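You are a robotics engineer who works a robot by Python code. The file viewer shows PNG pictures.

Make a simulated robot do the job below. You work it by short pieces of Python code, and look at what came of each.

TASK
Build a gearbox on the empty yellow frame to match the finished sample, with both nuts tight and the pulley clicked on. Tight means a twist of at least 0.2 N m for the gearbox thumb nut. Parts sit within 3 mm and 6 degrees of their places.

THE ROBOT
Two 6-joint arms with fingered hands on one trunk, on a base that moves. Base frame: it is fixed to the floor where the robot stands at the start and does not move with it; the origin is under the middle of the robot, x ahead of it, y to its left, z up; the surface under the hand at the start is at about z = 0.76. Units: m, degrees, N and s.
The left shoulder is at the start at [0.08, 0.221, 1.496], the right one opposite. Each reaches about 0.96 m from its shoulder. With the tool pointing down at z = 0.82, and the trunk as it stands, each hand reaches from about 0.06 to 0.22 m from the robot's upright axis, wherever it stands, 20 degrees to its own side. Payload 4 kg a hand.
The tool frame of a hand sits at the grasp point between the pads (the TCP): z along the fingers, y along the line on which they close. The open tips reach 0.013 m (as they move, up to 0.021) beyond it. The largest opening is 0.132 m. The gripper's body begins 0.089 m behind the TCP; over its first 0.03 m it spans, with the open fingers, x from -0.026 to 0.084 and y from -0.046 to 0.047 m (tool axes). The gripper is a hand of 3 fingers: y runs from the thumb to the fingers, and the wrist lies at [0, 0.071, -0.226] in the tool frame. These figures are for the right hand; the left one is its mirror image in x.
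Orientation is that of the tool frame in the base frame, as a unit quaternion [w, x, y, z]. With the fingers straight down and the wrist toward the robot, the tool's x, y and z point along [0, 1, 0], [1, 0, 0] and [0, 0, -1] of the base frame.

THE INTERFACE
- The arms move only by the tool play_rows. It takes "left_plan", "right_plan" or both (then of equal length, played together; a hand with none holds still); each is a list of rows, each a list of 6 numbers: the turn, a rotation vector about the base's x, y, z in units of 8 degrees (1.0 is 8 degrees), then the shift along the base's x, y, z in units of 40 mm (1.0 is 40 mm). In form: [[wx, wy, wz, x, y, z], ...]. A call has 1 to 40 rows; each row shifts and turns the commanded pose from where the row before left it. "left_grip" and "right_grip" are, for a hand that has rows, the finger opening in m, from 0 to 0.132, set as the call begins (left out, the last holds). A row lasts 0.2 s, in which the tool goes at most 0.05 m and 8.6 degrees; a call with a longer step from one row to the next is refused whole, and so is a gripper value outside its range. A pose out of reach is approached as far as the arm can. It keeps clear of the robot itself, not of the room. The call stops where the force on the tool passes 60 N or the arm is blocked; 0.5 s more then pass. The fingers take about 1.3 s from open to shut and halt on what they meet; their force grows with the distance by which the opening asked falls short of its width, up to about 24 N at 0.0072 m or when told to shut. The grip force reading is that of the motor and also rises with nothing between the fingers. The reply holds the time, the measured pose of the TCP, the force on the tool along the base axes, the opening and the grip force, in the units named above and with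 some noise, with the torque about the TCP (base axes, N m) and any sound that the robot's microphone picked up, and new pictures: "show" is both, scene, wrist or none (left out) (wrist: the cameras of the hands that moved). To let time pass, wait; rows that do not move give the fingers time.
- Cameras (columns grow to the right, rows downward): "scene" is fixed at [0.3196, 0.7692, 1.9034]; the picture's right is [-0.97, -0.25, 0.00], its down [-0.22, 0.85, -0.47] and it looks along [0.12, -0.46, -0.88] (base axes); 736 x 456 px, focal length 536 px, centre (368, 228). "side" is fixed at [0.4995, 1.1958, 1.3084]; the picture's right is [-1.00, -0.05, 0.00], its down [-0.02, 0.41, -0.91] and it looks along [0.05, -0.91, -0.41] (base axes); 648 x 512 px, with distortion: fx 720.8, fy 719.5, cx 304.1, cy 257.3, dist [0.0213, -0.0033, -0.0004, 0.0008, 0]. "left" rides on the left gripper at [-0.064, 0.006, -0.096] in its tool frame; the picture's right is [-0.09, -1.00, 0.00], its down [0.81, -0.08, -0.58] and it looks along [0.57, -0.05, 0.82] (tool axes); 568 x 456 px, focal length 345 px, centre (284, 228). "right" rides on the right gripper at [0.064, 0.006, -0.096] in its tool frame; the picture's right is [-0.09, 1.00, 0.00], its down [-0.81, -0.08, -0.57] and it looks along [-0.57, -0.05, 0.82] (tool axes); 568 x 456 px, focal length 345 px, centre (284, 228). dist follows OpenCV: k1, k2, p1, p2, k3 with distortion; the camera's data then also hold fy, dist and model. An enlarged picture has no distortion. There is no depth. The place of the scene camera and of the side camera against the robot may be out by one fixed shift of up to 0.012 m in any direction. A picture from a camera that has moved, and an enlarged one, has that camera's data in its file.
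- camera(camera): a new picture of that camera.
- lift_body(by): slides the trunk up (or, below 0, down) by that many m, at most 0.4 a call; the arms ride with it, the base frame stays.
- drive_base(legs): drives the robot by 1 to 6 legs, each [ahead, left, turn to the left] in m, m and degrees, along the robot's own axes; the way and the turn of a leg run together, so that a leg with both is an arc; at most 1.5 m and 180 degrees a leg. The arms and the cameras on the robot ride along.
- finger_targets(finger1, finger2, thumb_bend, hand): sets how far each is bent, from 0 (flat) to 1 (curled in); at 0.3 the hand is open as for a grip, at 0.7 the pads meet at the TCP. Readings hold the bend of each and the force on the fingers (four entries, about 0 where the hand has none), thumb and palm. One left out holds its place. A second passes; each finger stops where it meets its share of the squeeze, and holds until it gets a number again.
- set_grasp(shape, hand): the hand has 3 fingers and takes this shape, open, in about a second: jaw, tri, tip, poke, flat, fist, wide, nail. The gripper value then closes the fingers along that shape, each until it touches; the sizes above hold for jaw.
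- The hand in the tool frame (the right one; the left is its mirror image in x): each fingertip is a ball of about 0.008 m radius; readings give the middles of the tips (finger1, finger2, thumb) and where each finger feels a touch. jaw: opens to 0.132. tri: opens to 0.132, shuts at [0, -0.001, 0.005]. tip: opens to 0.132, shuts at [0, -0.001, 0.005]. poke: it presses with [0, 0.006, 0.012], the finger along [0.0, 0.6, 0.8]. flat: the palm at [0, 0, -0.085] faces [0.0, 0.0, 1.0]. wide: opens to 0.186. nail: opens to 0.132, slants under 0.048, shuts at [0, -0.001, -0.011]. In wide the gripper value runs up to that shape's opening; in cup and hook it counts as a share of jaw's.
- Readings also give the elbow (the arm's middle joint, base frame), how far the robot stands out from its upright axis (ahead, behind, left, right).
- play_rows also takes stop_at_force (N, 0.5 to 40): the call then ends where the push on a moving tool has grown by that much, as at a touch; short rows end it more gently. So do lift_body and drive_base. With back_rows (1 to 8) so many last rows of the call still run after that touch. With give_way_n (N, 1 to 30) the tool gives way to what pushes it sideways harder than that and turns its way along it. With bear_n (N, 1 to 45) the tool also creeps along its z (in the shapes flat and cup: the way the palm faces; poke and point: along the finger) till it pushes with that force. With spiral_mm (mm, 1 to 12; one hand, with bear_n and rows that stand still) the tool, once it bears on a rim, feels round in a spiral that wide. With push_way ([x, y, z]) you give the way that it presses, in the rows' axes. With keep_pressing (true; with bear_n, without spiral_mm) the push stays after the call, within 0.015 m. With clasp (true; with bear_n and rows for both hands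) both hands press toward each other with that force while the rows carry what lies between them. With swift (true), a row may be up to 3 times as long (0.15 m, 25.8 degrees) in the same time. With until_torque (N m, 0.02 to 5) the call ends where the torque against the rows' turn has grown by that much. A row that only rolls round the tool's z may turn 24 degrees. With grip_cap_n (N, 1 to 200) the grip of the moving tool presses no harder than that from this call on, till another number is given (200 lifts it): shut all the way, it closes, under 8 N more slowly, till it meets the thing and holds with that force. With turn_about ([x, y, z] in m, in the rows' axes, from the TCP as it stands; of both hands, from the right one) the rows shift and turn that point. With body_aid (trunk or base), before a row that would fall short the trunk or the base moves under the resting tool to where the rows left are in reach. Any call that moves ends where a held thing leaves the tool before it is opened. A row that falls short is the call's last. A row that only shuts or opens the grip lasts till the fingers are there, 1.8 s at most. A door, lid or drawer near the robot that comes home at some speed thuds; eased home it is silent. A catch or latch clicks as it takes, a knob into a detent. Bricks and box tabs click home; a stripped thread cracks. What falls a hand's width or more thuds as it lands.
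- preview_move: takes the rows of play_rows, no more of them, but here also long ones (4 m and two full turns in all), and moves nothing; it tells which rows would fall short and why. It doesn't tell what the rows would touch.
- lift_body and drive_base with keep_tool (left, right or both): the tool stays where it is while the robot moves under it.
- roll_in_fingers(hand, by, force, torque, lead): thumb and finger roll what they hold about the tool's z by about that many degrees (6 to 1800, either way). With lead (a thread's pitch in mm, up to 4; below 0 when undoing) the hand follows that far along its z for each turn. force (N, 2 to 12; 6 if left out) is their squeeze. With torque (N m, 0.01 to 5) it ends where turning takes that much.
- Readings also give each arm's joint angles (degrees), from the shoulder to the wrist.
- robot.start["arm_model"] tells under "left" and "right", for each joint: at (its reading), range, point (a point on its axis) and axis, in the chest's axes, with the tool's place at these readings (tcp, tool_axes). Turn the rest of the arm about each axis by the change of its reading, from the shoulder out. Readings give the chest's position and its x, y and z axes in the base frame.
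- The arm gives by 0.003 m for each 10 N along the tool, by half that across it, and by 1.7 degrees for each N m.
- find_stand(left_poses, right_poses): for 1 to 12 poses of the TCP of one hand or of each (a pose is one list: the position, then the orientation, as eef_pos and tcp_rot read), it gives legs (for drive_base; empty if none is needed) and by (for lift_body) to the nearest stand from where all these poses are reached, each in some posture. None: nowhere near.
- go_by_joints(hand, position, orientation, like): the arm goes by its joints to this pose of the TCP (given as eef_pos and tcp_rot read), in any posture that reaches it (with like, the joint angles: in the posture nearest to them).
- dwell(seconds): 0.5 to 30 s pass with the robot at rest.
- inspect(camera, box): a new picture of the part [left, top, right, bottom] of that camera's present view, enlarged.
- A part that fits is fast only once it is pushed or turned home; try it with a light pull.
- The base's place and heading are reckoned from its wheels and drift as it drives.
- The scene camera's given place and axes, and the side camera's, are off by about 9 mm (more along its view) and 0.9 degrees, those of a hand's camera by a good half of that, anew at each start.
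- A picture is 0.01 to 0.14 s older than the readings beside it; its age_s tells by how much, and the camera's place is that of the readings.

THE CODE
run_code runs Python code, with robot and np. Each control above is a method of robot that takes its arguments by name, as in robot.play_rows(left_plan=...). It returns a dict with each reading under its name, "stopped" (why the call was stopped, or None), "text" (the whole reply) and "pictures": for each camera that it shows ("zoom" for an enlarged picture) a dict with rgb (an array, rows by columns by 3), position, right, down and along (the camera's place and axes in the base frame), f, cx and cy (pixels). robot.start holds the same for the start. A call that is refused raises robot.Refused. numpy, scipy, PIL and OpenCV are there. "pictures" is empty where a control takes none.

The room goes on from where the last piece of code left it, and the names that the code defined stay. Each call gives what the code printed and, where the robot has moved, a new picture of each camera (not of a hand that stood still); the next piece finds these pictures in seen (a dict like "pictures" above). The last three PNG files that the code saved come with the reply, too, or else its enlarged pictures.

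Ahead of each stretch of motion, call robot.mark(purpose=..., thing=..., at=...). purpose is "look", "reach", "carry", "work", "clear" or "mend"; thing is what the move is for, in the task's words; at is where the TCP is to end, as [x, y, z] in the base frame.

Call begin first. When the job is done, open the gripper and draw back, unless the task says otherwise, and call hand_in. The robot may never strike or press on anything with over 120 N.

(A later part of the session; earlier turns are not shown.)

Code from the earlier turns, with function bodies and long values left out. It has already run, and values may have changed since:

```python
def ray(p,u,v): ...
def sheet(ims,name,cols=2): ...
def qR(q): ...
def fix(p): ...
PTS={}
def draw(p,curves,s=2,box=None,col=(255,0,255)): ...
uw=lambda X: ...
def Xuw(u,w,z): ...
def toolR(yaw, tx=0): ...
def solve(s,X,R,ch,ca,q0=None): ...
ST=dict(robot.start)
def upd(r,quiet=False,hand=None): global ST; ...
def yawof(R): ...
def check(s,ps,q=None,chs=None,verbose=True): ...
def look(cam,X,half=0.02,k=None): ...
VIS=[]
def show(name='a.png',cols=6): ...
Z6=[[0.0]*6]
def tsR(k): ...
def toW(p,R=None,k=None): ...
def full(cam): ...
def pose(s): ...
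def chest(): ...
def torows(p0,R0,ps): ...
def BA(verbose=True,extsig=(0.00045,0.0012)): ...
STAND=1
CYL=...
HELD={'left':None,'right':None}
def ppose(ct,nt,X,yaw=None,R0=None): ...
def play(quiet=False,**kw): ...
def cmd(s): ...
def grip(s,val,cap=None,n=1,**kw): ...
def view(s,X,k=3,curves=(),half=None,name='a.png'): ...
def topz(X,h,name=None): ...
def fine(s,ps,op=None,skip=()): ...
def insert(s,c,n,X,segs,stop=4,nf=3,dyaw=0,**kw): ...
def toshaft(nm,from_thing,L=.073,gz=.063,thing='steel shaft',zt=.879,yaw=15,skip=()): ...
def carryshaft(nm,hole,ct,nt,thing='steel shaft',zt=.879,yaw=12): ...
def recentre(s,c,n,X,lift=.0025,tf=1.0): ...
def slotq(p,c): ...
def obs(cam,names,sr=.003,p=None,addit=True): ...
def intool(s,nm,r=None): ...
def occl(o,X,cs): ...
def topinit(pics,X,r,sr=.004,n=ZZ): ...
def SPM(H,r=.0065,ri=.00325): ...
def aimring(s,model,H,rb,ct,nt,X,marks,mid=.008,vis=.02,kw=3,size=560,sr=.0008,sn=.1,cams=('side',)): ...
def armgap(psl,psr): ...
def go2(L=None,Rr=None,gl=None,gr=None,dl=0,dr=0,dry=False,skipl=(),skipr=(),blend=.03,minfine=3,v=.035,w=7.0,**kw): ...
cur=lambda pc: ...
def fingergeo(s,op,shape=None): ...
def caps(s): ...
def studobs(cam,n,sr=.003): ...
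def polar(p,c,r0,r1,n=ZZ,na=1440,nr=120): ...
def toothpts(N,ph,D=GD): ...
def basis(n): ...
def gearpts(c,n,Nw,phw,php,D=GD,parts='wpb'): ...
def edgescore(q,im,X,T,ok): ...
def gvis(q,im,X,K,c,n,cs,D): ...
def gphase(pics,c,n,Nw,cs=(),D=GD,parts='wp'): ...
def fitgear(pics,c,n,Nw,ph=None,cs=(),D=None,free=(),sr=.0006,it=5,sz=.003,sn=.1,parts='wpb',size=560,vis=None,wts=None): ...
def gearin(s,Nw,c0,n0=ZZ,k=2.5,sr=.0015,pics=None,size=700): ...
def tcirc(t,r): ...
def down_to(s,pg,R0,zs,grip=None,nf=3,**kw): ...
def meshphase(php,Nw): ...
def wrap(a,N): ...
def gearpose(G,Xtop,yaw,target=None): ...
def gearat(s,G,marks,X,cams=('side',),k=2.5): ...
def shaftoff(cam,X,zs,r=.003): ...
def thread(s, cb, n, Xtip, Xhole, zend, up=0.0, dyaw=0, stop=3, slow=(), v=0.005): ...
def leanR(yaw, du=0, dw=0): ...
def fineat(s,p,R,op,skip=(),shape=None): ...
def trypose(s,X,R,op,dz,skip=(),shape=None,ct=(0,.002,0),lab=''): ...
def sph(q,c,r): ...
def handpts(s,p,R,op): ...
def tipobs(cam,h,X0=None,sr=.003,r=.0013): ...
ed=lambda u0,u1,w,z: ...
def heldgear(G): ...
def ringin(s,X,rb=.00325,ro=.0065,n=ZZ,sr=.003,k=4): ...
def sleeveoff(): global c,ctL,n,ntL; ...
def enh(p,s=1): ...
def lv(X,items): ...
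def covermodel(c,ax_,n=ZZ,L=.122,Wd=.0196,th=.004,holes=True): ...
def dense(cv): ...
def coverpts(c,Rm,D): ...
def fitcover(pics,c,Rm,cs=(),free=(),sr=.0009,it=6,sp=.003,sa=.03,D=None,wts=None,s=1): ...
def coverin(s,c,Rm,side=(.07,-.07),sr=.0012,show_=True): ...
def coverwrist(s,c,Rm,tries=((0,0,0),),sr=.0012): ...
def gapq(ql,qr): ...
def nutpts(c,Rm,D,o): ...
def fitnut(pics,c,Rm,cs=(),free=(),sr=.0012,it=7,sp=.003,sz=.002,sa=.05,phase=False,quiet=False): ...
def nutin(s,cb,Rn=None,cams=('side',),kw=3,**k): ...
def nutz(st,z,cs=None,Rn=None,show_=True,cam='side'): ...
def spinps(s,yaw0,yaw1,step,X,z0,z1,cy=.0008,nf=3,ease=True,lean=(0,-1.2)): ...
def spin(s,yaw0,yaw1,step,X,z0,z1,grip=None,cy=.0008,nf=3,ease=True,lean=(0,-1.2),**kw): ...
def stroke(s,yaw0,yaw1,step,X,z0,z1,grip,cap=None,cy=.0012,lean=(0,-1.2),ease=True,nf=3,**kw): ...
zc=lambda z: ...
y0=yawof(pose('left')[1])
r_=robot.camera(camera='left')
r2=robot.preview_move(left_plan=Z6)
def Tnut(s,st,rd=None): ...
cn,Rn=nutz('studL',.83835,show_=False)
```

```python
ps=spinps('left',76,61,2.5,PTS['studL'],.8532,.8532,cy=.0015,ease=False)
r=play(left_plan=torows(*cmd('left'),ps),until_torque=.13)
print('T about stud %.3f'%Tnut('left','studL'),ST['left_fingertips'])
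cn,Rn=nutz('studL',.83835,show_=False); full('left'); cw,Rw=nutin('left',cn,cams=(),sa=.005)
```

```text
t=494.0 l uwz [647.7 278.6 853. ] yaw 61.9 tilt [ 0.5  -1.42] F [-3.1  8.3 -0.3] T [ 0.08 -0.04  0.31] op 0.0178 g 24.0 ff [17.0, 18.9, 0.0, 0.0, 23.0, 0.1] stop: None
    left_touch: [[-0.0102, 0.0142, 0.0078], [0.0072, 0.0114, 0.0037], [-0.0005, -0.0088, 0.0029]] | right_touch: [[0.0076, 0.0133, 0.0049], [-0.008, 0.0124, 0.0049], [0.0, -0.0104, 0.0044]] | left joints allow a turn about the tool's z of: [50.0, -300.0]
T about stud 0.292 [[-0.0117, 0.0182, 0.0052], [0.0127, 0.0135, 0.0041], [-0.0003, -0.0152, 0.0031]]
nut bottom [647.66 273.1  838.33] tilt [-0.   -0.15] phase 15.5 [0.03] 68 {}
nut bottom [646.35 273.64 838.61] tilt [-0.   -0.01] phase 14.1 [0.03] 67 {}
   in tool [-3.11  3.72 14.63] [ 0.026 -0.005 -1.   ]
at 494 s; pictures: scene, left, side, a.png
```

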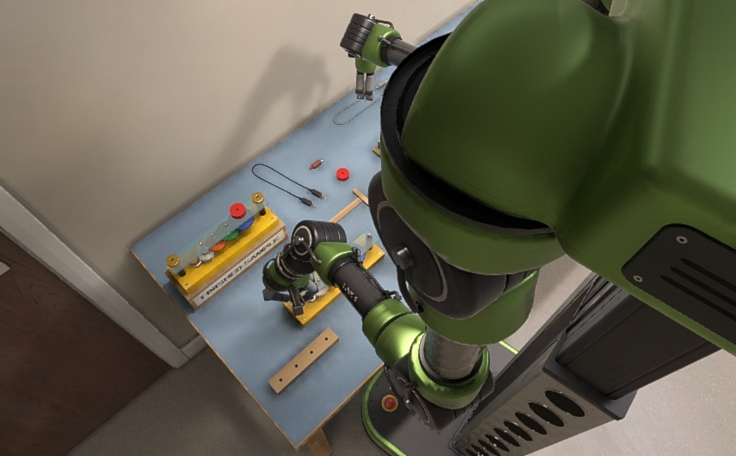

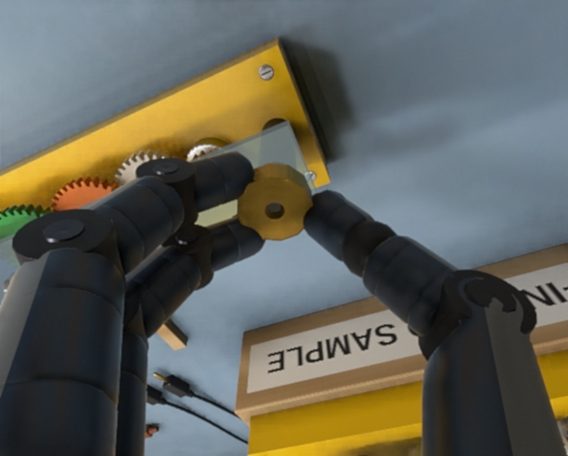

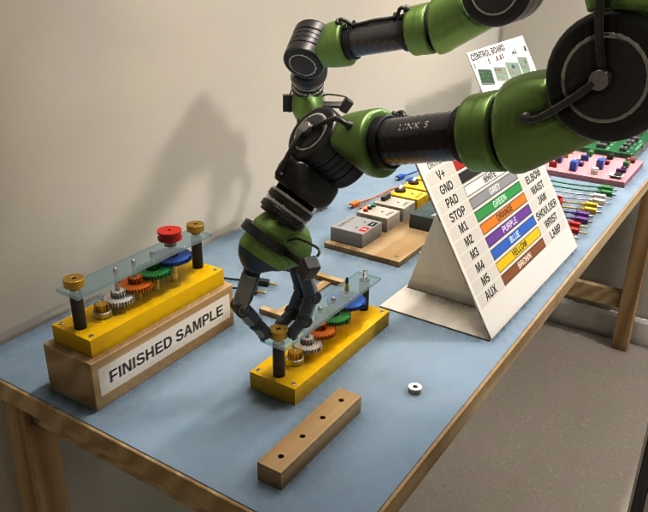

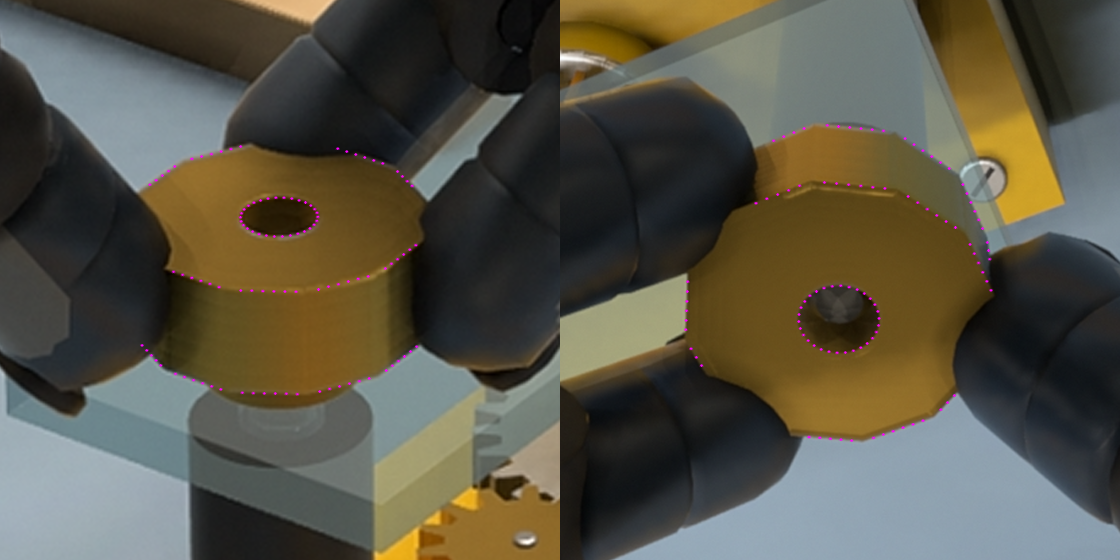

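```python
r=upd(robot.dwell(seconds=.5),hand='left'); print('T about stud %.3f'%Tnut('left','studL'))
CYL['nutL']=(PTS['studL']*[1,1,0]+[0,0,.8527],.013)
full('right'); p,R=pose('right'); cA,RA=nutin('right',p+R@np.array([-.0005,.0027,.016]),cams=(),sz=.002,sa=.08)
ctA=R.T@(cA-p); ntA=R.T@RA[:,2]; HELD['right']=[(ctA-[0,0,.0094],.0125)]
pH,RH=ppose(ctA,ntA,PTS['studR']+[0,0,.005],-90)
wR=[(Xuw(.30,.47,.93),toolR(-70)),(Xuw(.425,.33,.905),toolR(-88)),(pH+[0,0,.015],RH),(pH,RH)]
RC=toolR(10); pC=PTS['spD']*[1,1,0]+[0,0,.7594]-RC@np.array([0,.002,0])
p,R=cmd('left'); wL=[(p+[0,0,.03],R),(Xuw(.60,.17,.88),toolR(35)),(pC+[0,0,.06],RC)]
P=go2(wL,wR,gl=.04,skipl=('studL','nutL','cover','sl1s'),skipr=('studR',),dry=True,v=.03)
ch,ca=chest(); ql,_=solve('left',pC+[0,0,.06],RC,ch,ca)
print([round(gapq(ql,solve('right',PTS['studR']*[1,1,0]+[0,0,.855],toolR(y),ch,ca)[0])*1e3) for y in range(-85,-240,-15)])
```

```text
t=494.5 l uwz [647.8 278.7 853. ] yaw 61.9 tilt [ 0.5  -1.42] F [-3.9  9.2  0.3] T [ 0.06 -0.07  0.35] op 0.0178 g 24.1 ff [17.0, 19.1, 0.0, 0.0, 22.7, 0.1] stop: None
    left_mean force: [5.17, -7.04, -0.02] | left_touch: [[-0.0104, 0.0144, 0.007], [0.0065, 0.0111, 0.0041], [0.0001, -0.0086, 0.0024]] | right_mean force: [0.25, 0.11, -0.52] | right_touch: [[0.0076, 0.0136, 0.0054], [-0.0082, 0.0119, 0.005], [-0.0003, -0.0106, 0.0034]]
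T about stud 0.327
nut bottom [169.57 554.19 882.47] tilt [-0.11 -1.36] phase 20.1 [0.06] 61 {}
   in tool [-0.3   2.83 15.96] [ 0.024  0.016 -1.   ]
left 11 rows; unreachable [] clear {'sign': (0.137, 10), 'sample': (0.148, 0), 'wall': (0.371, 0), 'col': (0.02, 2)} 
   q end [ -52.  -29.    0.   92.  -45.  -46. -100.] J4min 89 J6 -66..-46 |J7|max 104
   near (mm,row): {'h1s': (21, 0), 'motor': (40, 0), 'whiteP': (40, 0), 'whiteW': (44, 0), 'h2s': (46, 0)}
right 17 rows; unreachable [] clear {'sign': (0.02, 15), 'sample': (0.139, 11), 'wall': (0.092, 0), 'col': (0.085, 15)} 
   q end [ -41.    4.    0.   73.  -24. -109.  -41.] J4min 60 J6 -110..-62 |J7|max 106
   near (mm,row): {'cover': (14, 16), 'sl2s': (19, 16), 'sign': (21, 16), 'h4s': (21, 16), 'blueW': (35, 16)}
   rows 17 gap between arms (0.077, 16)
   ok every row is in reach
left 
[73, 59, 51, 50, 57, 69, 85, 95, 95, 95, 95]
at 494 s; pictures: scene, side, a.png
```

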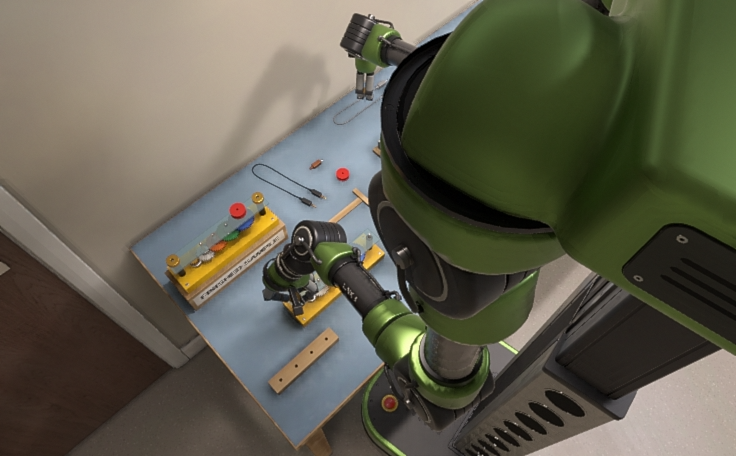

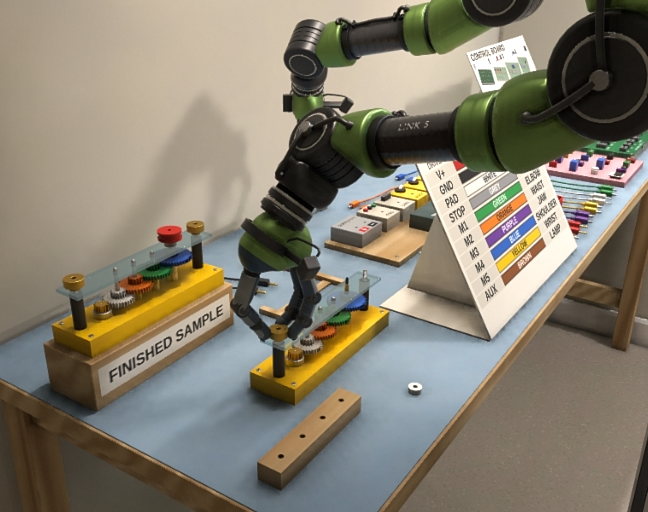

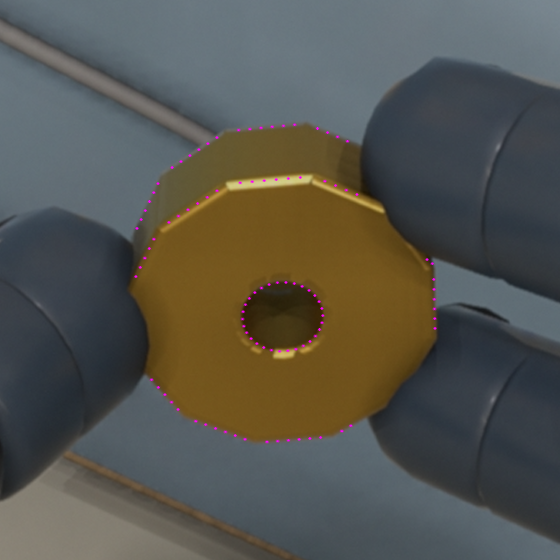

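```python
robot.mark(purpose='clear',thing='gearbox thumb nut',at=[float(x) for x in pC+[0,0,.06]])
grip('left',.038)
robot.mark(purpose='carry',thing='gearbox thumb nut',at=[float(x) for x in pH-[0,0,.012]])
p,R=cmd('left'); wL=[(p+[0,0,.03],R),(Xuw(.60,.17,.88),toolR(35)),(pC+[0,0,.06],RC)]
go2(wL,wR,skipl=('studL','nutL','cover','sl1s'),skipr=('studR',),v=.03)
cn,Rn=nutz('studL',.83835,show_=False); VIS.clear()
obs('right',['scFR','scBR'],.003); show('b.png'); BA(verbose=False)
p,R=pose('right'); cA,RA=nutin('right',p+R@ctA); print((uw(cA-PTS['studR'])*1e3).round(2))
```

```text
t=497.3 l uwz [647.4 278.4 853.4] yaw 62.6 tilt [ 0.39 -1.19] F [-0.2  0.   0.6] T [0.01 0.01 0.01] op 0.0376 g 0.1 ff [0.1, 0.0, 0.0, 0.1, 0.1, 0.0] stop: None
    left_mean force: [0.7, -0.53, -0.09] | right_mean force: [0.1, 0.02, -0.34] | right_touch: [[0.0075, 0.0125, 0.0044], [-0.0075, 0.0123, 0.0053], [-0.0002, -0.0089, 0.0037]] | left joints allow a turn about the tool's z of: [50.0, -290.0]
   meas-cmd [-1.5  4.7  0.2]
   tips [[-12.1, 27.1, 4.8], [11.6, 27.8, 5.2], [0.3, -28.9, 4.5]]
left 11 rows; unreachable [] clear {'sign': (0.137, 10), 'sample': (0.144, 0), 'wall': (0.366, 0), 'col': (0.02, 2)} 
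   q end [ -52.  -29.    0.   92.  -45.  -46. -100.] J4min 88 J6 -67..-46 |J7|max 104
   near (mm,row): {'h1s': (21, 0), 'motor': (40, 0), 'whiteP': (41, 0), 'whiteW': (45, 0), 'h2s': (46, 0)}
right 17 rows; unreachable [] clear {'sign': (0.02, 15), 'sample': (0.139, 11), 'wall': (0.093, 0), 'col': (0.085, 15)} 
   q end [ -41.    4.    0.   73.  -24. -109.  -42.] J4min 60 J6 -110..-62 |J7|max 106
   near (mm,row): {'cover': (14, 16), 'sl2s': (19, 16), 'sign': (21, 16), 'h4s': (21, 16), 'blueW': (35, 16)}
   rows 17 gap between arms (0.077, 16)
t=501.6 l uwz [552.  123.7 820.1] yaw 8.5 tilt [ 0.06 -0.5 ] F [ 0.3 -0.2  0.3] T [-0.    0.01  0.02] op 0.0369 g 0.1 ff [0.0, 0.1, 0.0, 0.0, 0.0, 0.0] stop: None
t=501.6 r uwz [426.3 273.7 872.6] yaw -89.9 tilt [-0.83  1.38] F [-0.1  0.6 -0.5] T [-0.02 -0.03 -0.06] op 0.0178 g 8.5 ff [4.0, 3.4, 0.0, 0.0, 7.0, 0.1] stop: None
    right_touch: [[0.0085, 0.0138, 0.0047], [-0.0084, 0.0114, 0.0052], [-0.0004, -0.0105, 0.0042]] | left joints allow a turn about the tool's z of: [20.0, -310.0] | right joints allow a turn about the tool's z of: [20.0, -120.0]
   meas-cmd [ 2.9 -4.6  0.7]
   meas-cmd [-0.5 -0.1  1.8]
    left miss [ 3.5 -4.6 -0. ] q [-53.6, -30.1, 0.0, 92.6, -46.1, -45.4, -99.2] elbow [ 0.74  -0.158  1.237]
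    right miss [-0.8 -0.9  1.1] q [-40.5, 3.1, 0.0, 74.8, -24.3, -108.8, -41.9] elbow [0.245 0.07  1.209]
nut bottom [647.67 273.11 838.38] tilt [-0.3  -0.09] phase 14.4 [0.04] 103 {}
right scFR off [-0.7   0.49] r 2.60 0 1 
right scBR off [ 2.84 -0.28] r 2.60 0 1 
scBR DROPPED
nut bottom [429.65 272.33 856.22] tilt [-0.15  0.09] phase 14.3 [0.04, 0.05] 76 {}
   in tool [-0.11  2.96 15.64] [ 0.023  0.013 -1.   ]
[-0.2  -1.4   6.31]
at 502 s; pictures: scene, right, left, side, b.png, a.png
```

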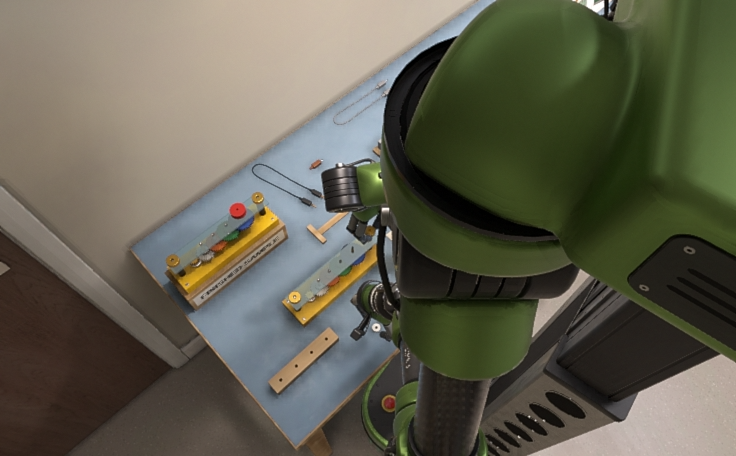

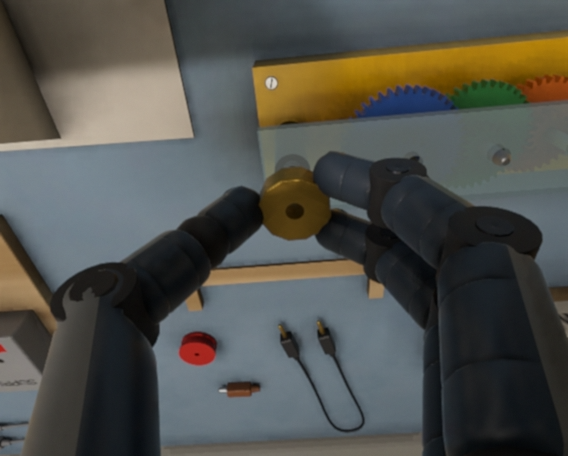

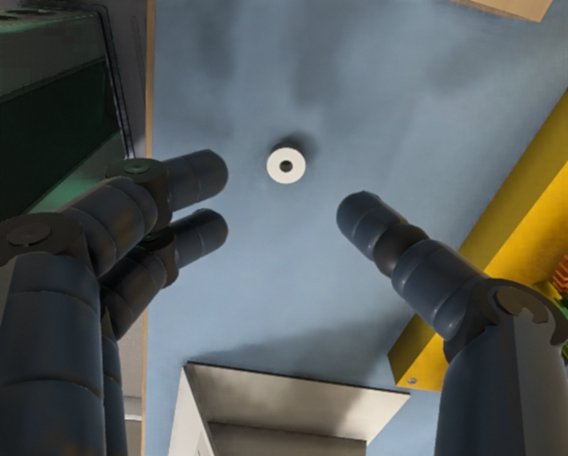

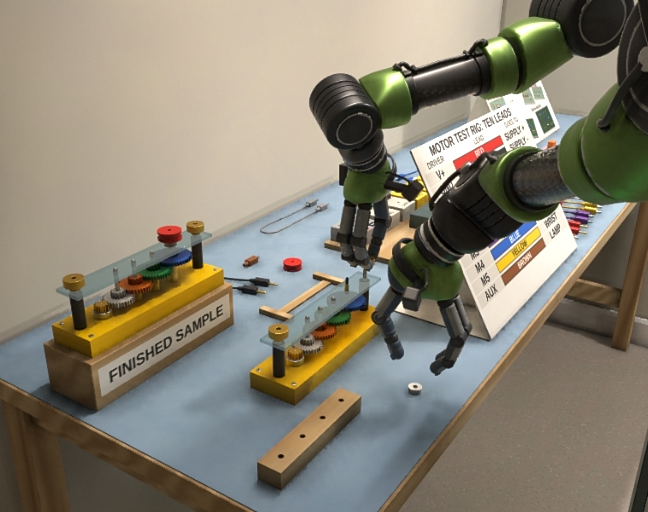

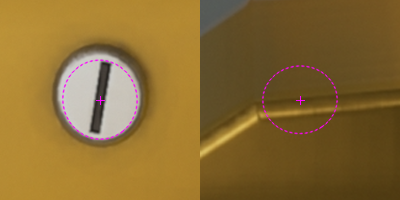

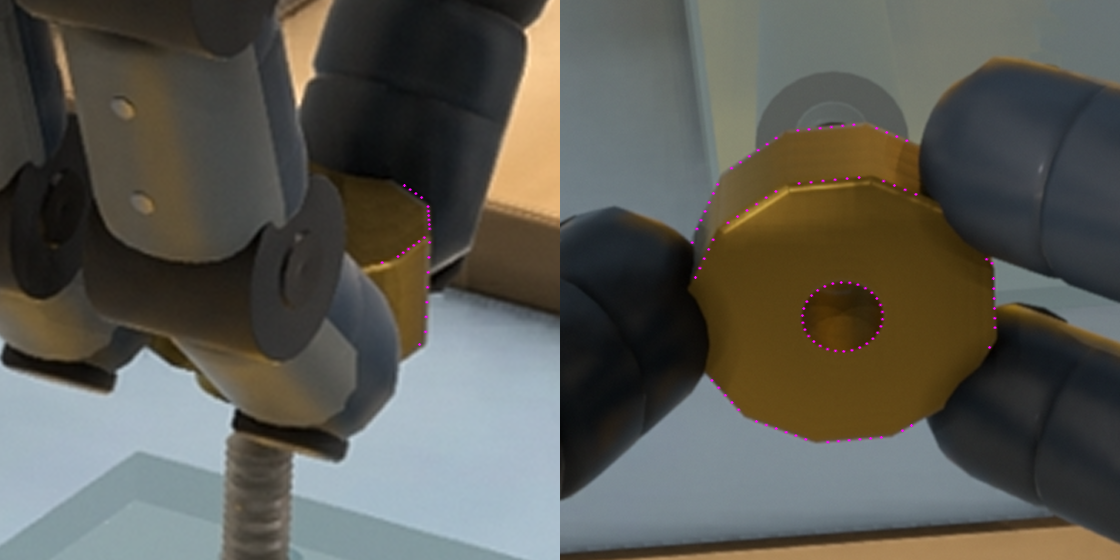

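```python
p,R=pose('right'); a=look('side',p+R@np.array([0,.02,0]),k=6); q=fix(a)
def fcurves(p,R,tips,yj,zj,rj=.008,x0=.003,x1=.021):
    cv=[]; b=np.linspace(0,2*np.pi,30)
    for sx in(1,-1):
        for x in(x0,x1): cv.append(np.array([p+R@np.array([sx*x,yj+rj*np.cos(t),zj+rj*np.sin(t)]) for t in b]))
    return cv
print(ST['right_fingertips'])
im=draw(a,[],s=2); sheet([im],'a.png',1)
```

```text
[[0.0112, 0.0178, 0.0052], [-0.0114, 0.017, 0.0045], [-0.0003, -0.0162, 0.0042]]
at 502 s; pictures: a.png
```

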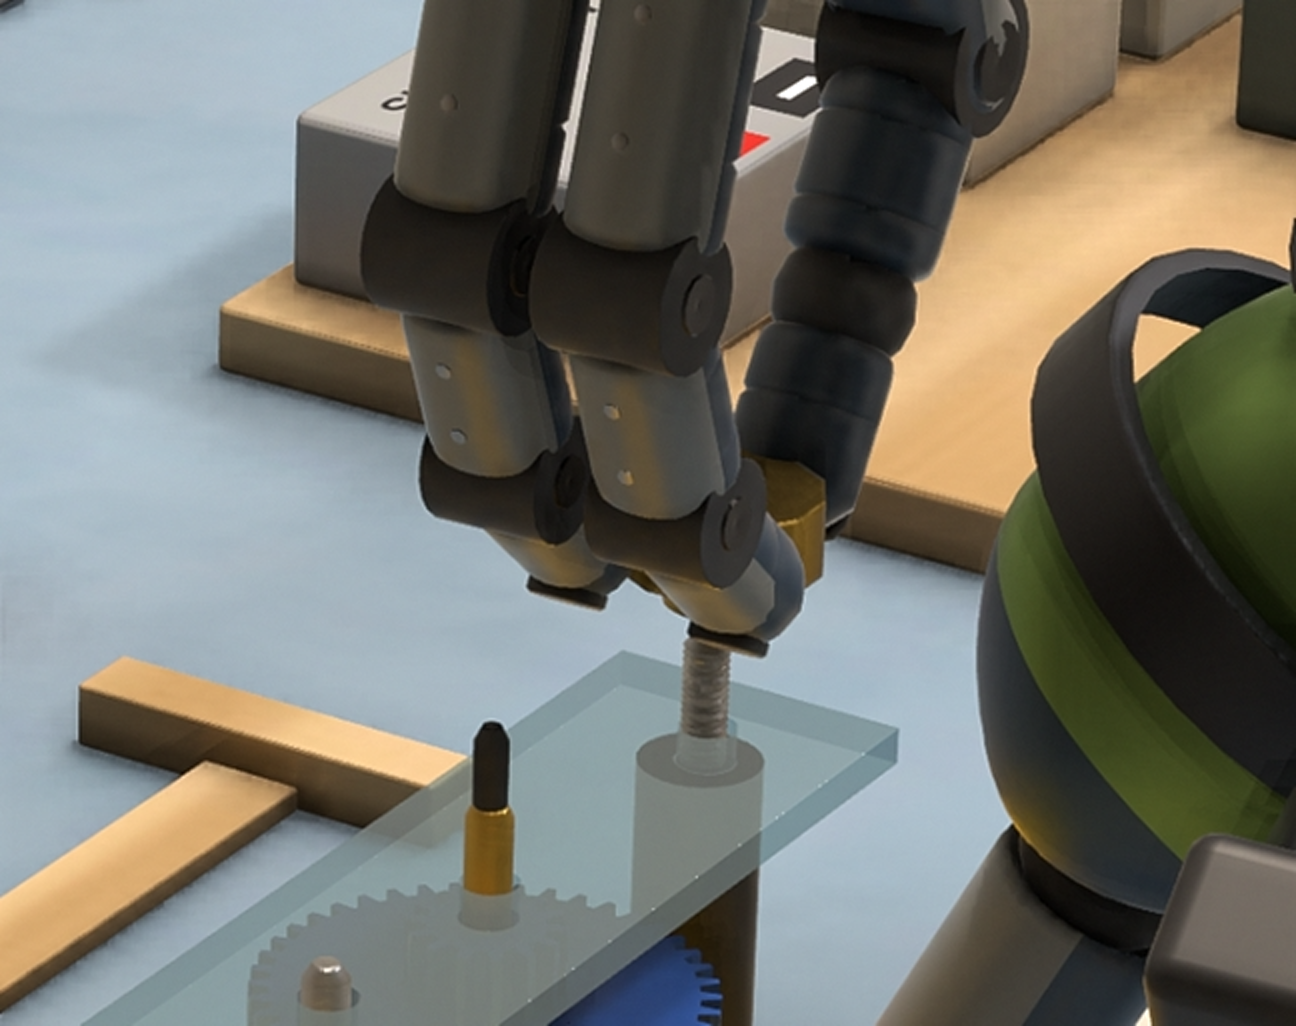

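```python
def onx(q,u,v,x):
    o,d=ray(q,u,v); ol,dl=R.T@(o-p),R.T@d; return (ol+dl*(x-ol[0])/dl[0])*1e3
for nm,(u,v),x in(('DIP axle near',(737,524),.0225),('DIP disc top',(748,461),.0215),('DIP disc bottom',(717,588),.0215),('DIP disc outer',(701,545),.0215),('PIP axle',(700,306),.023),('DIP axle far',(570,482),-.0015),('nail corner',(765,655),.017)):
    print(nm,onx(q,u/2,v/2,x).round(1))
```

```text
DIP axle near [ 22.5  39.3 -11.5]
DIP disc top [ 21.5  35.3 -17.9]
DIP disc bottom [21.5 42.  -4. ]
DIP disc outer [ 21.5  46.  -11. ]
PIP axle [ 23.   50.2 -42.8]
DIP axle far [ -1.5  37.3 -10.7]
nail corner [17.  21.8 13.2]
at 502 s; pictures: none, as the robot has not moved
```

```python
ctA=R.T@(cA-p)
insert('right',cA,RA[:,2],PTS['studR'],[(-3.8,3),(-6,4),(-5.5,5)],stop=2.5,nf=3)
p,R=pose('right'); obs('right',['scFR'],.003); VIS.clear(); BA(verbose=False); cA,RA=nutin('right',p+R@ctA,RA); print((uw(cA-PTS['studR'])*1e3).round(2))
```

```text
t=504.4 r uwz [426.7 274.8 858.8] yaw -89.9 tilt [-0.83  1.38] F [ 0.6 -0.  -3.3] T [-0.03 -0.01  0.03] op 0.0178 g 6.3 ff [4.0, 3.3, 0.0, 0.0, 6.2, 0.0] stop: stopped in row 11 (right hand): the force on the tool changed by as much as was asked; the commanded pose now lies on the row's line, as far along as the tool got
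    right_touch: [[0.0078, 0.013, 0.0053], [-0.0084, 0.0123, 0.0054], [0.0006, -0.0099, 0.0036]] | right joints allow a turn about the tool's z of: [220.0, -120.0] | stopped in row 11 (right hand): the force on the tool changed by as much as was asked; the commanded pose now lies on the row's line, as far along as the tool got
   part end vs place [-0.1  1.1 -7. ]
right scFR off [0.16 1.19] r 2.60 0 1 
nut bottom [429.75 273.64 842.72] tilt [-0.6   0.11] phase 14.4 [0.05, 0.03] 90 {}
   in tool [ 0.18  2.98 15.65] [ 0.023  0.005 -1.   ]
[-0.07 -0.06 -7.18]
at 504 s; pictures: scene, right, side, a.png
```

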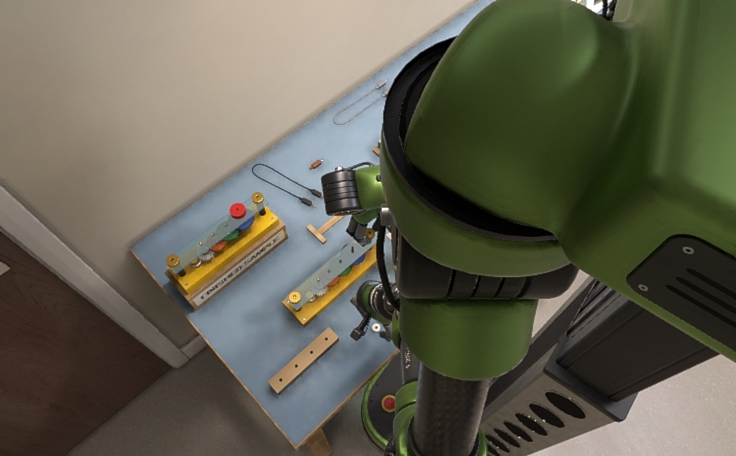

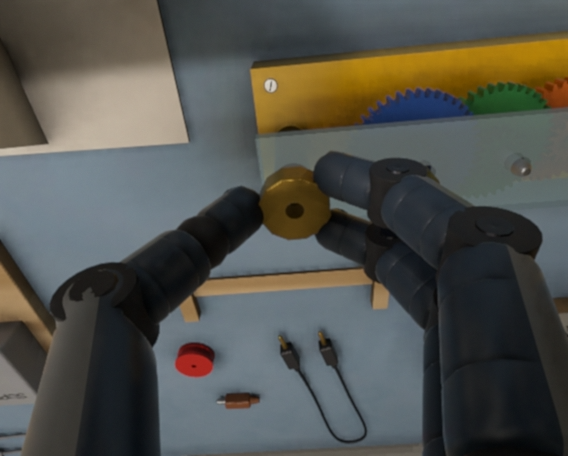

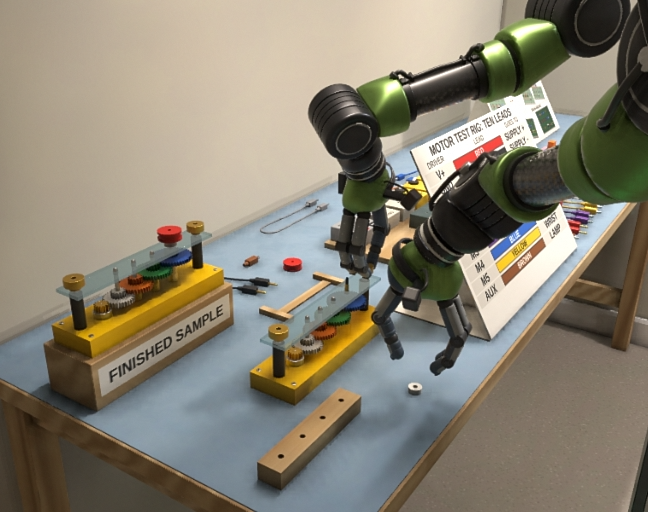

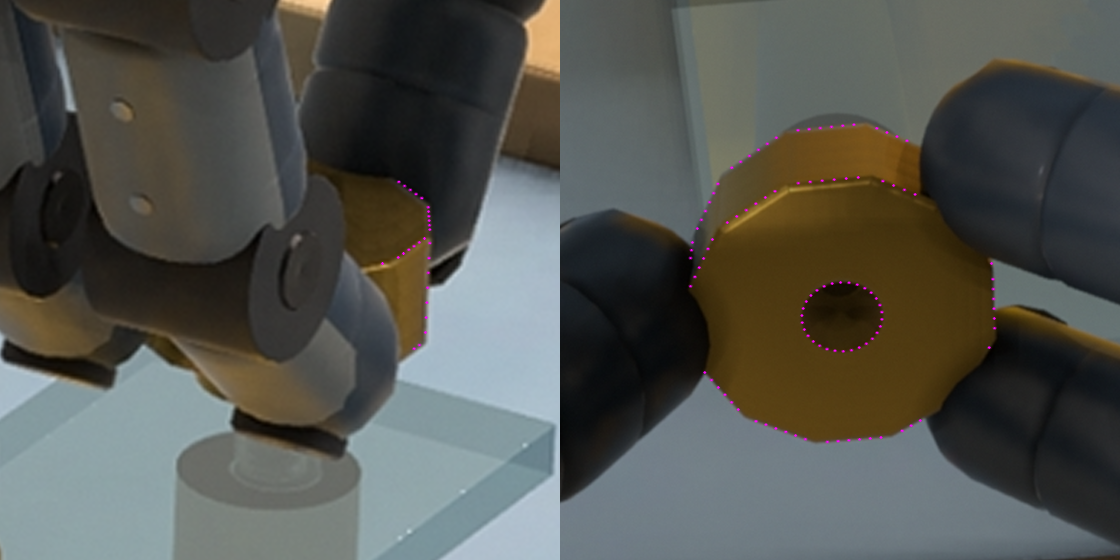

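```python
HELD['right']=None; LN=(-.8,-.7); XR=PTS['studR']; zN=.8427
ps=spinps('right',-90,-240,12,XR,zN+.0156,zN+.0152,cy=.0028,nf=5,lean=LN); check('right',ps); fine('right',ps,.03,('studR','sl2s','cover','blueW','blueP')); print(armgap([pose('left')]*len(ps),ps))
t=robot.preview_move(right_plan=torows(*cmd('right'),ps))['text']; print(t.split('fingertips')[0])
assert 'every row is in reach' in t
robot.mark(purpose='work',thing='gearbox thumb nut',at=[float(x) for x in XR*[1,1,0]+[0,0,.854]])
r=play(right_plan=torows(*cmd('right'),ps),until_torque=.15)
cA,RA=nutz('studR',zN-.0004,show_=False); full('right'); cw,Rw=nutin('right',cA,cams=(),sa=.005)
```

```text
right 14 rows; unreachable [] clear {'sign': (0.018, 13), 'sample': (0.135, 12), 'wall': (0.292, 7), 'col': (0.06, 13)} 
   q end [-22.  -5.   0.  81.  41. -77.  82.] J4min 67 J6 -114..-77 |J7|max 82
   near (mm,row): {'h4s': (6, 2), 'sign': (17, 0), 'spXs': (35, 2), 'h3s': (45, 1), 'greenW': (45, 2)}
(0.058, 3)
every row is in reach
right 
t=507.8 r uwz [431.4 272.  857. ] yaw 119.8 tilt [-0.74 -0.55] F [-0.9  0.9 -0.6] T [-0.02  0.03  0.03] op 0.0178 g 5.7 ff [5.6, 4.4, 0.0, 0.0, 7.7, 0.1] stop: None
    right_touch: [[0.0079, 0.0131, 0.005], [-0.0083, 0.0139, 0.0036], [0.0002, -0.0097, 0.0036]] | right joints allow a turn about the tool's z of: [70.0, -280.0]
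   meas-cmd [-0.8 -0.2 -0.9]
nut bottom [429.81 273.69 842.16] tilt [0.   0.03] phase 15.2 [0.04] 22 {}
nut bottom [428.68 273.89 842.3 ] tilt [ 0.01 -0.01] phase 16.1 [0.02] 69 {}
   in tool [ 0.24  3.24 15.19] [ 0.014 -0.008 -1.   ]
at 508 s; pictures: scene, right, side, a.png
```

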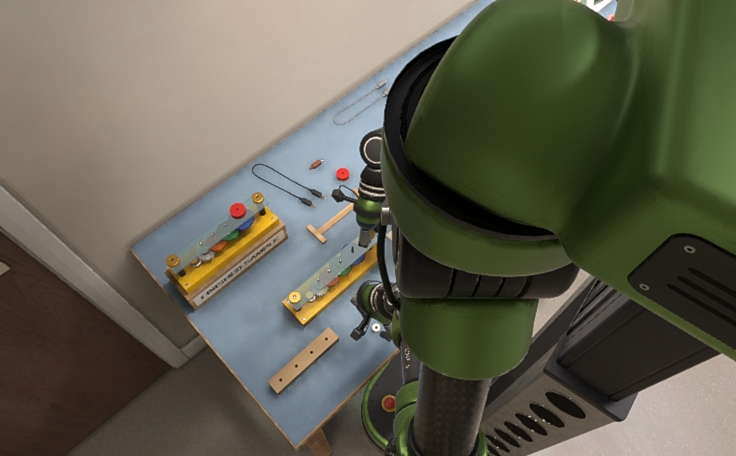

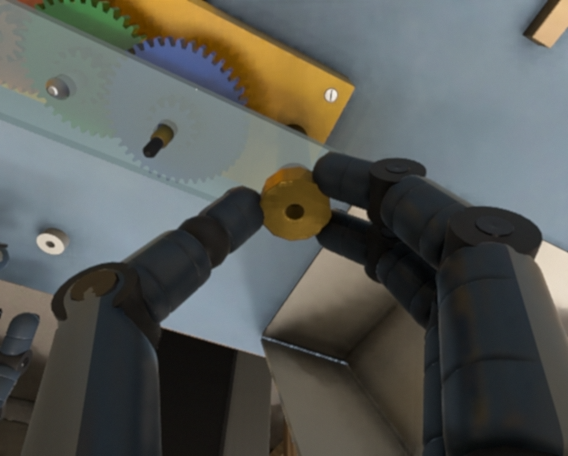

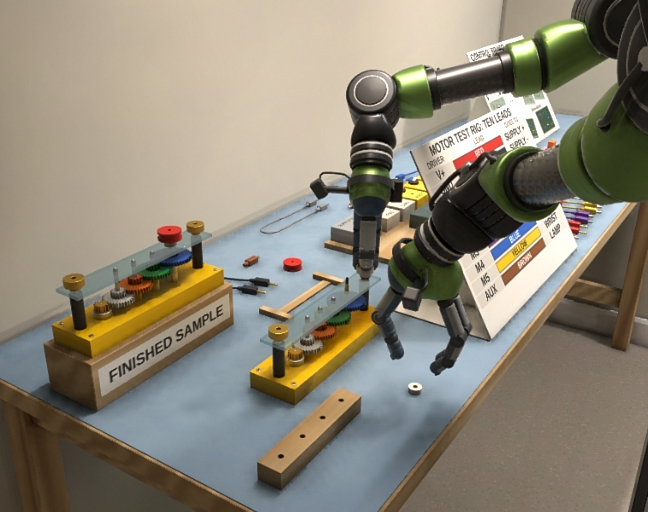

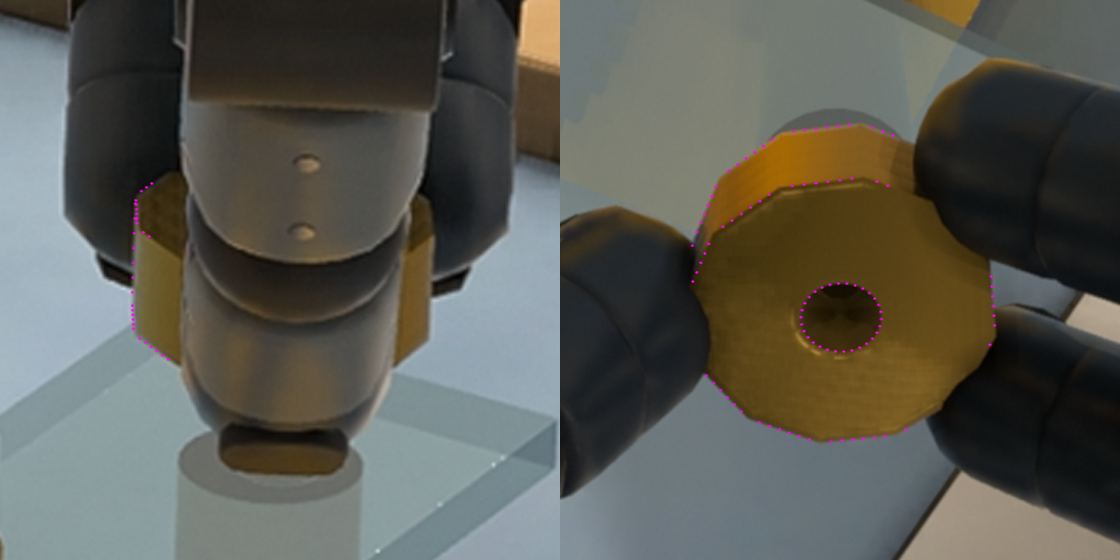

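```python
zN=.8423; zc=lambda z:max(z+.0153,.8540)
def cyc(n,cap=8):
    global zN
    for i in range(n):
        r=stroke('right',-240,-126,14.5,XR,zc(zN),zc(zN),.031,cy=.0022,lean=LN,quiet=True); f0=np.linalg.norm(ST['right_force']); z0=pose('right')[0][2]
        if r['stopped'] or 'out of reach' in r['text'] or f0>2.5: print('RETURN',r['stopped'],f0); return False
        r=stroke('right',-126,-240,11.5,XR,zc(zN),zc(zN-.0003),0,cap=cap,cy=.0026,lean=LN,until_torque=.13,quiet=True); y=yawof(pose('right')[1]); zN-=((-126-y)%360)/360*.00097
        print('t',ST['clock'],'yaw %.1f'%y,'z %.1f/%.1f'%(z0*1e3,pose('right')[0][2]*1e3),'F',uw(np.array(ST['right_force'])).round(1),'Tz',ST['right_ft_torque'][2],'ff',ST['right_finger forces'],'zN %.2f'%(zN*1e3),r['stopped'])
        if r['stopped'] or 'out of reach' in r['text'] or np.linalg.norm(ST['right_force'])>7: return False
    return True
cyc(4)
cA,RA=nutz('studR',zN,show_=False); full('right'); cw,Rw=nutin('right',cA,cams=(),sa=.005)
```

```text
t 514.6 yaw 119.8 z 858.8/857.7 F [-1.3  3.2 -0.5] Tz 0.02 ff [6.4, 4.9, 0.0, 0.0, 6.5, 0.1] zN 841.99 None
t 521.5 yaw 119.7 z 857.9/857.3 F [ 0.7  4.  -0.2] Tz 0.08 ff [6.2, 4.8, 0.0, 0.0, 6.0, 0.0] zN 841.68 None
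t 529.3 yaw 119.8 z 858.6/856.6 F [-2.8  2.7  1.1] Tz 0.01 ff [5.3, 4.8, 0.2, 0.0, 5.9, 0.0] zN 841.38 None
t 536.0 yaw 119.9 z 856.4/856.9 F [-2.   1.3 -0.2] Tz 0.0 ff [4.4, 4.9, 0.0, 0.1, 6.2, 0.0] zN 841.07 None
nut bottom [429.8  273.68 840.8 ] tilt [-0.26 -0.45] phase 22.7 [0.03] 29 {}
nut bottom [428.86 273.71 841.31] tilt [ 0.01 -0.01] phase 21.0 [0.03] 72 {}
   in tool [-0.91  2.57 15.1 ] [ 0.01  -0.002 -1.   ]
at 536 s; pictures: scene, side, a.png
```

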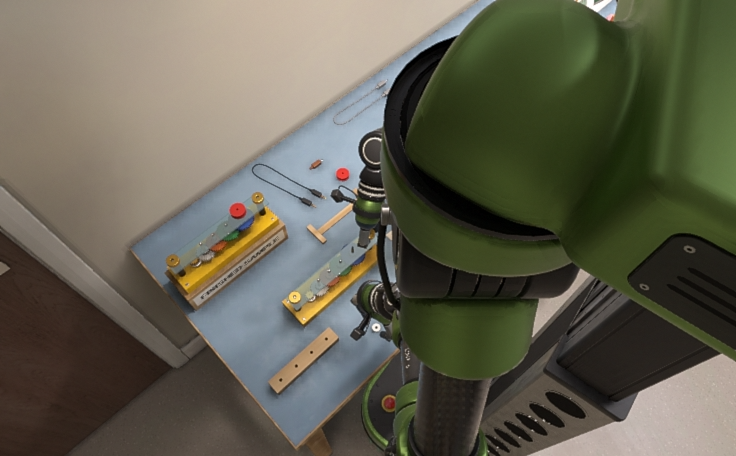

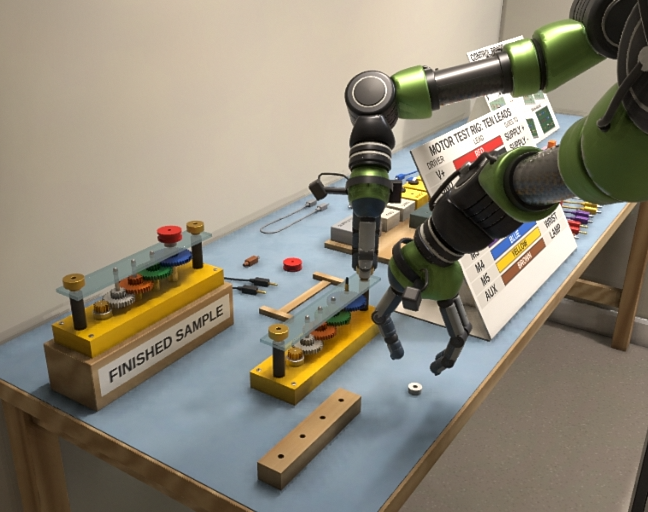

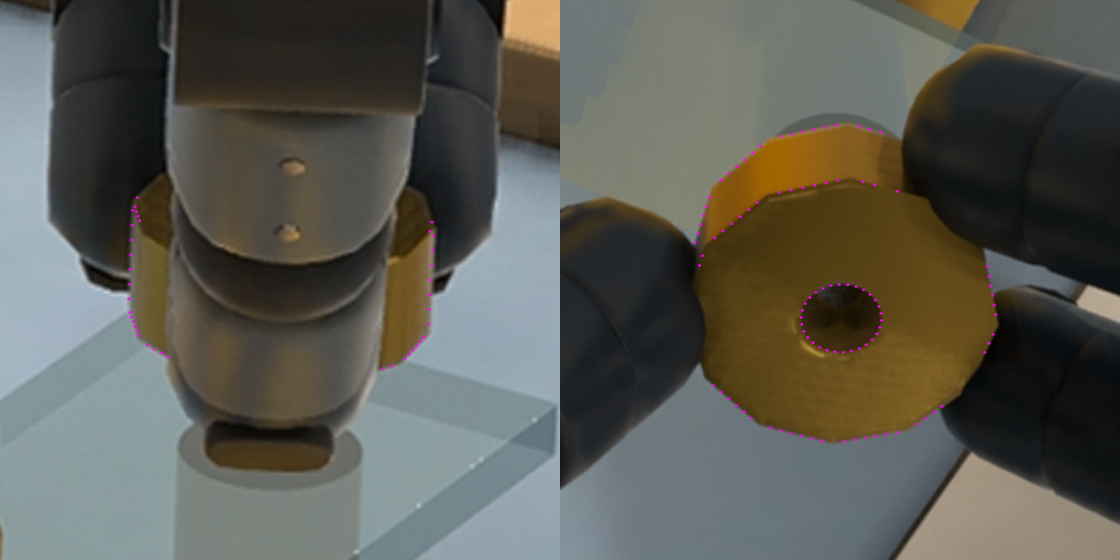

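```python
XR=PTS['studR']+Xuw(-.0002,.0004,0); zN=.8410
cyc(7)
cA,RA=nutz('studR',zN,show_=False); full('right'); cw,Rw=nutin('right',cA,cams=(),sa=.005)
```

```text
t 542.9 yaw 120.0 z 857.2/856.2 F [-1.8  0.7 -0.1] Tz 0.04 ff [4.2, 5.2, 0.0, 0.0, 5.2, 0.0] zN 840.69 None
t 549.9 yaw 119.9 z 855.3/856.9 F [-3.5  1.  -0.2] Tz 0.05 ff [5.3, 4.9, 0.0, 0.0, 6.6, 0.1] zN 840.39 None
t 556.7 yaw 119.8 z 858.2/854.1 F [-1.1  1.4  1.2] Tz 0.0 ff [6.0, 5.0, 0.0, 0.0, 7.1, 0.0] zN 840.08 None
t 563.5 yaw 119.9 z 854.0/852.7 F [-1.6  0.3  0.4] Tz -0.01 ff [4.6, 4.6, 0.1, 0.1, 6.0, 0.0] zN 839.77 None
t 570.3 yaw 119.8 z 856.5/856.2 F [-2.2  3.  -0.3] Tz 0.03 ff [5.6, 5.4, 0.0, 0.0, 6.5, 0.0] zN 839.46 None
t 577.3 yaw 119.7 z 856.4/854.6 F [-1.9  3.   1.5] Tz 0.05 ff [6.7, 5.2, 0.0, 0.0, 6.8, 0.1] zN 839.15 None
t 584.3 yaw 119.5 z 853.2/854.5 F [-1.6  3.2 -0.4] Tz 0.02 ff [6.7, 5.1, 0.0, 0.1, 6.0, 0.1] zN 838.85 None
nut bottom [429.78 273.65 838.69] tilt [-0.03 -0.08] phase 1.8 [0.03] 29 {}
nut bottom [428.33 272.86 839.4 ] tilt [-0.01 -0.  ] phase 2.1 [0.03] 79 {}
   in tool [-0.86  2.18 14.65] [ 0.017 -0.004 -1.   ]
at 584 s; pictures: scene, side, a.png
```

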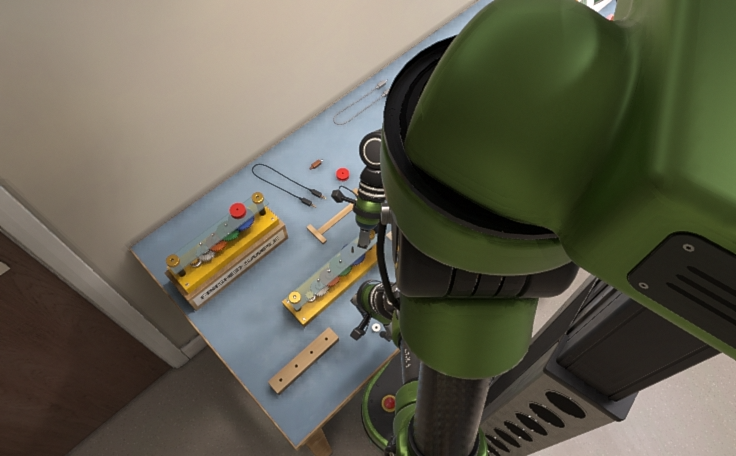

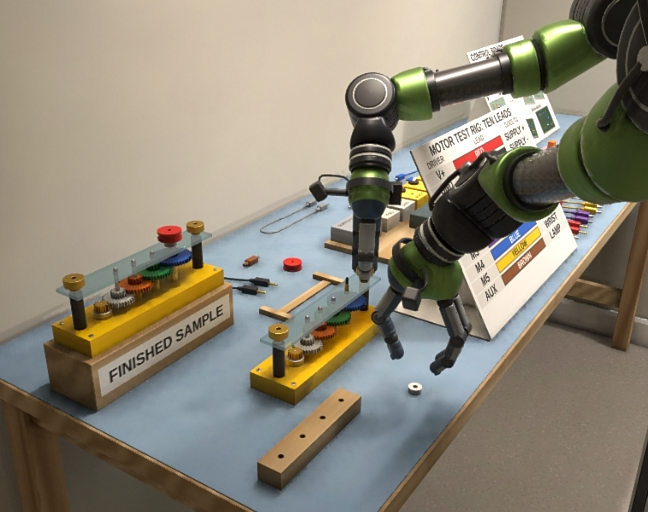

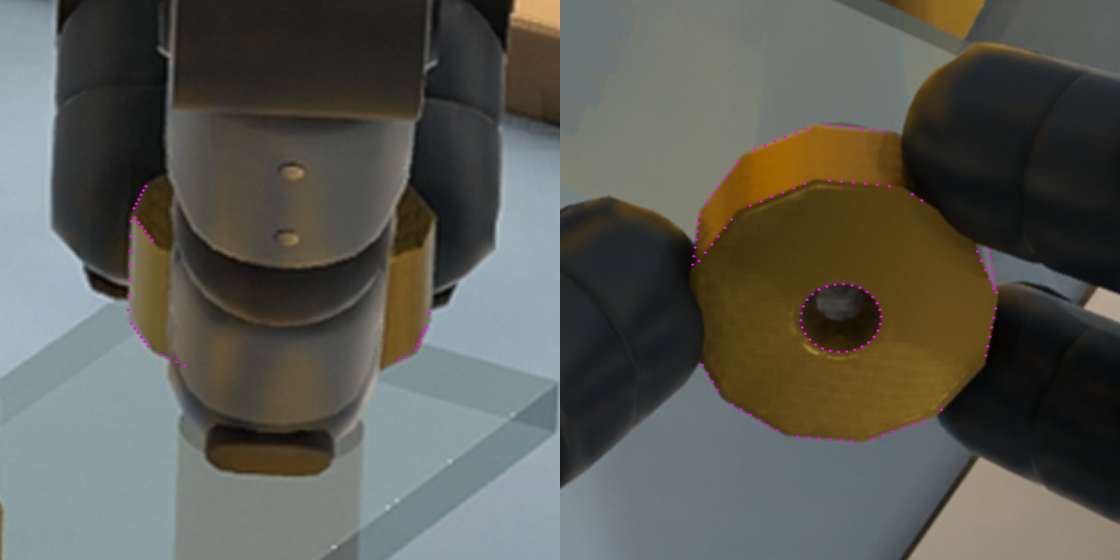

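```python
def last(step=8):
    r=stroke('right',-240,-126,14.5,XR,.8542,.8542,.031,cy=.0022,lean=LN)
    full('right'); nutin('right',PTS['studR']*[1,1,0]+[0,0,.8385],cams=(),sa=.005)
    r=stroke('right',-126,-240,step,XR,.8542,.8542,0,cap=200,cy=.003,lean=LN,until_torque=.27)
    print('T about stud %.3f'%Tnut('right','studR'),ST['right_fingertips'])
    cA,RA=nutz('studR',.8384,show_=False); full('right'); cw,Rw=nutin('right',cA,cams=(),sa=.005)
last()
```

```text
t=587.9 r uwz [428.  271.9 853.6] yaw -126.0 tilt [-1.04 -0.76] F [0.4 0.  0. ] T [ 0.01  0.03 -0.03] op 0.032 g 0.1 ff [0.0, 0.0, 0.0, 0.1, 0.0, 0.0] stop: None
    right joints allow a turn about the tool's z of: [180.0, -160.0]
   meas-cmd [ 0.3 -0.9 -0.6]
nut bottom [429.81 273.96 838.11] tilt [-0.02  0.05] phase 2.2 [0.03] 100 {}
   in tool [ 0.01  2.29 15.47] [-0.001  0.021 -1.   ]
t=592.7 r uwz [430.7 272.5 854.7] yaw 119.9 tilt [-0.5  -0.82] F [-2.9  0.4  0.4] T [-0.03 -0.05  0.05] op 0.0191 g 23.6 ff [12.4, 11.4, 0.0, 0.0, 19.2, 0.0] stop: None
    right_touch: [[0.0091, 0.0123, 0.0049], [-0.009, 0.0112, 0.0047], [0.0, -0.009, 0.0028]] | right joints allow a turn about the tool's z of: [70.0, -280.0]
T about stud 0.053 [[0.0119, 0.0159, 0.0047], [-0.0119, 0.016, 0.0039], [-0.0001, -0.0166, 0.0034]]
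nut bottom [429.73 273.56 838.37] tilt [0.05 0.01] phase 11.1 [0.03] 30 {}
nut bottom [428.49 273.39 839.19] tilt [0.01 0.01] phase 12.6 [0.02] 69 {}
   in tool [-0.32  2.4  14.81] [ 0.016 -0.    -1.   ]
at 593 s; pictures: scene, side, a.png
```

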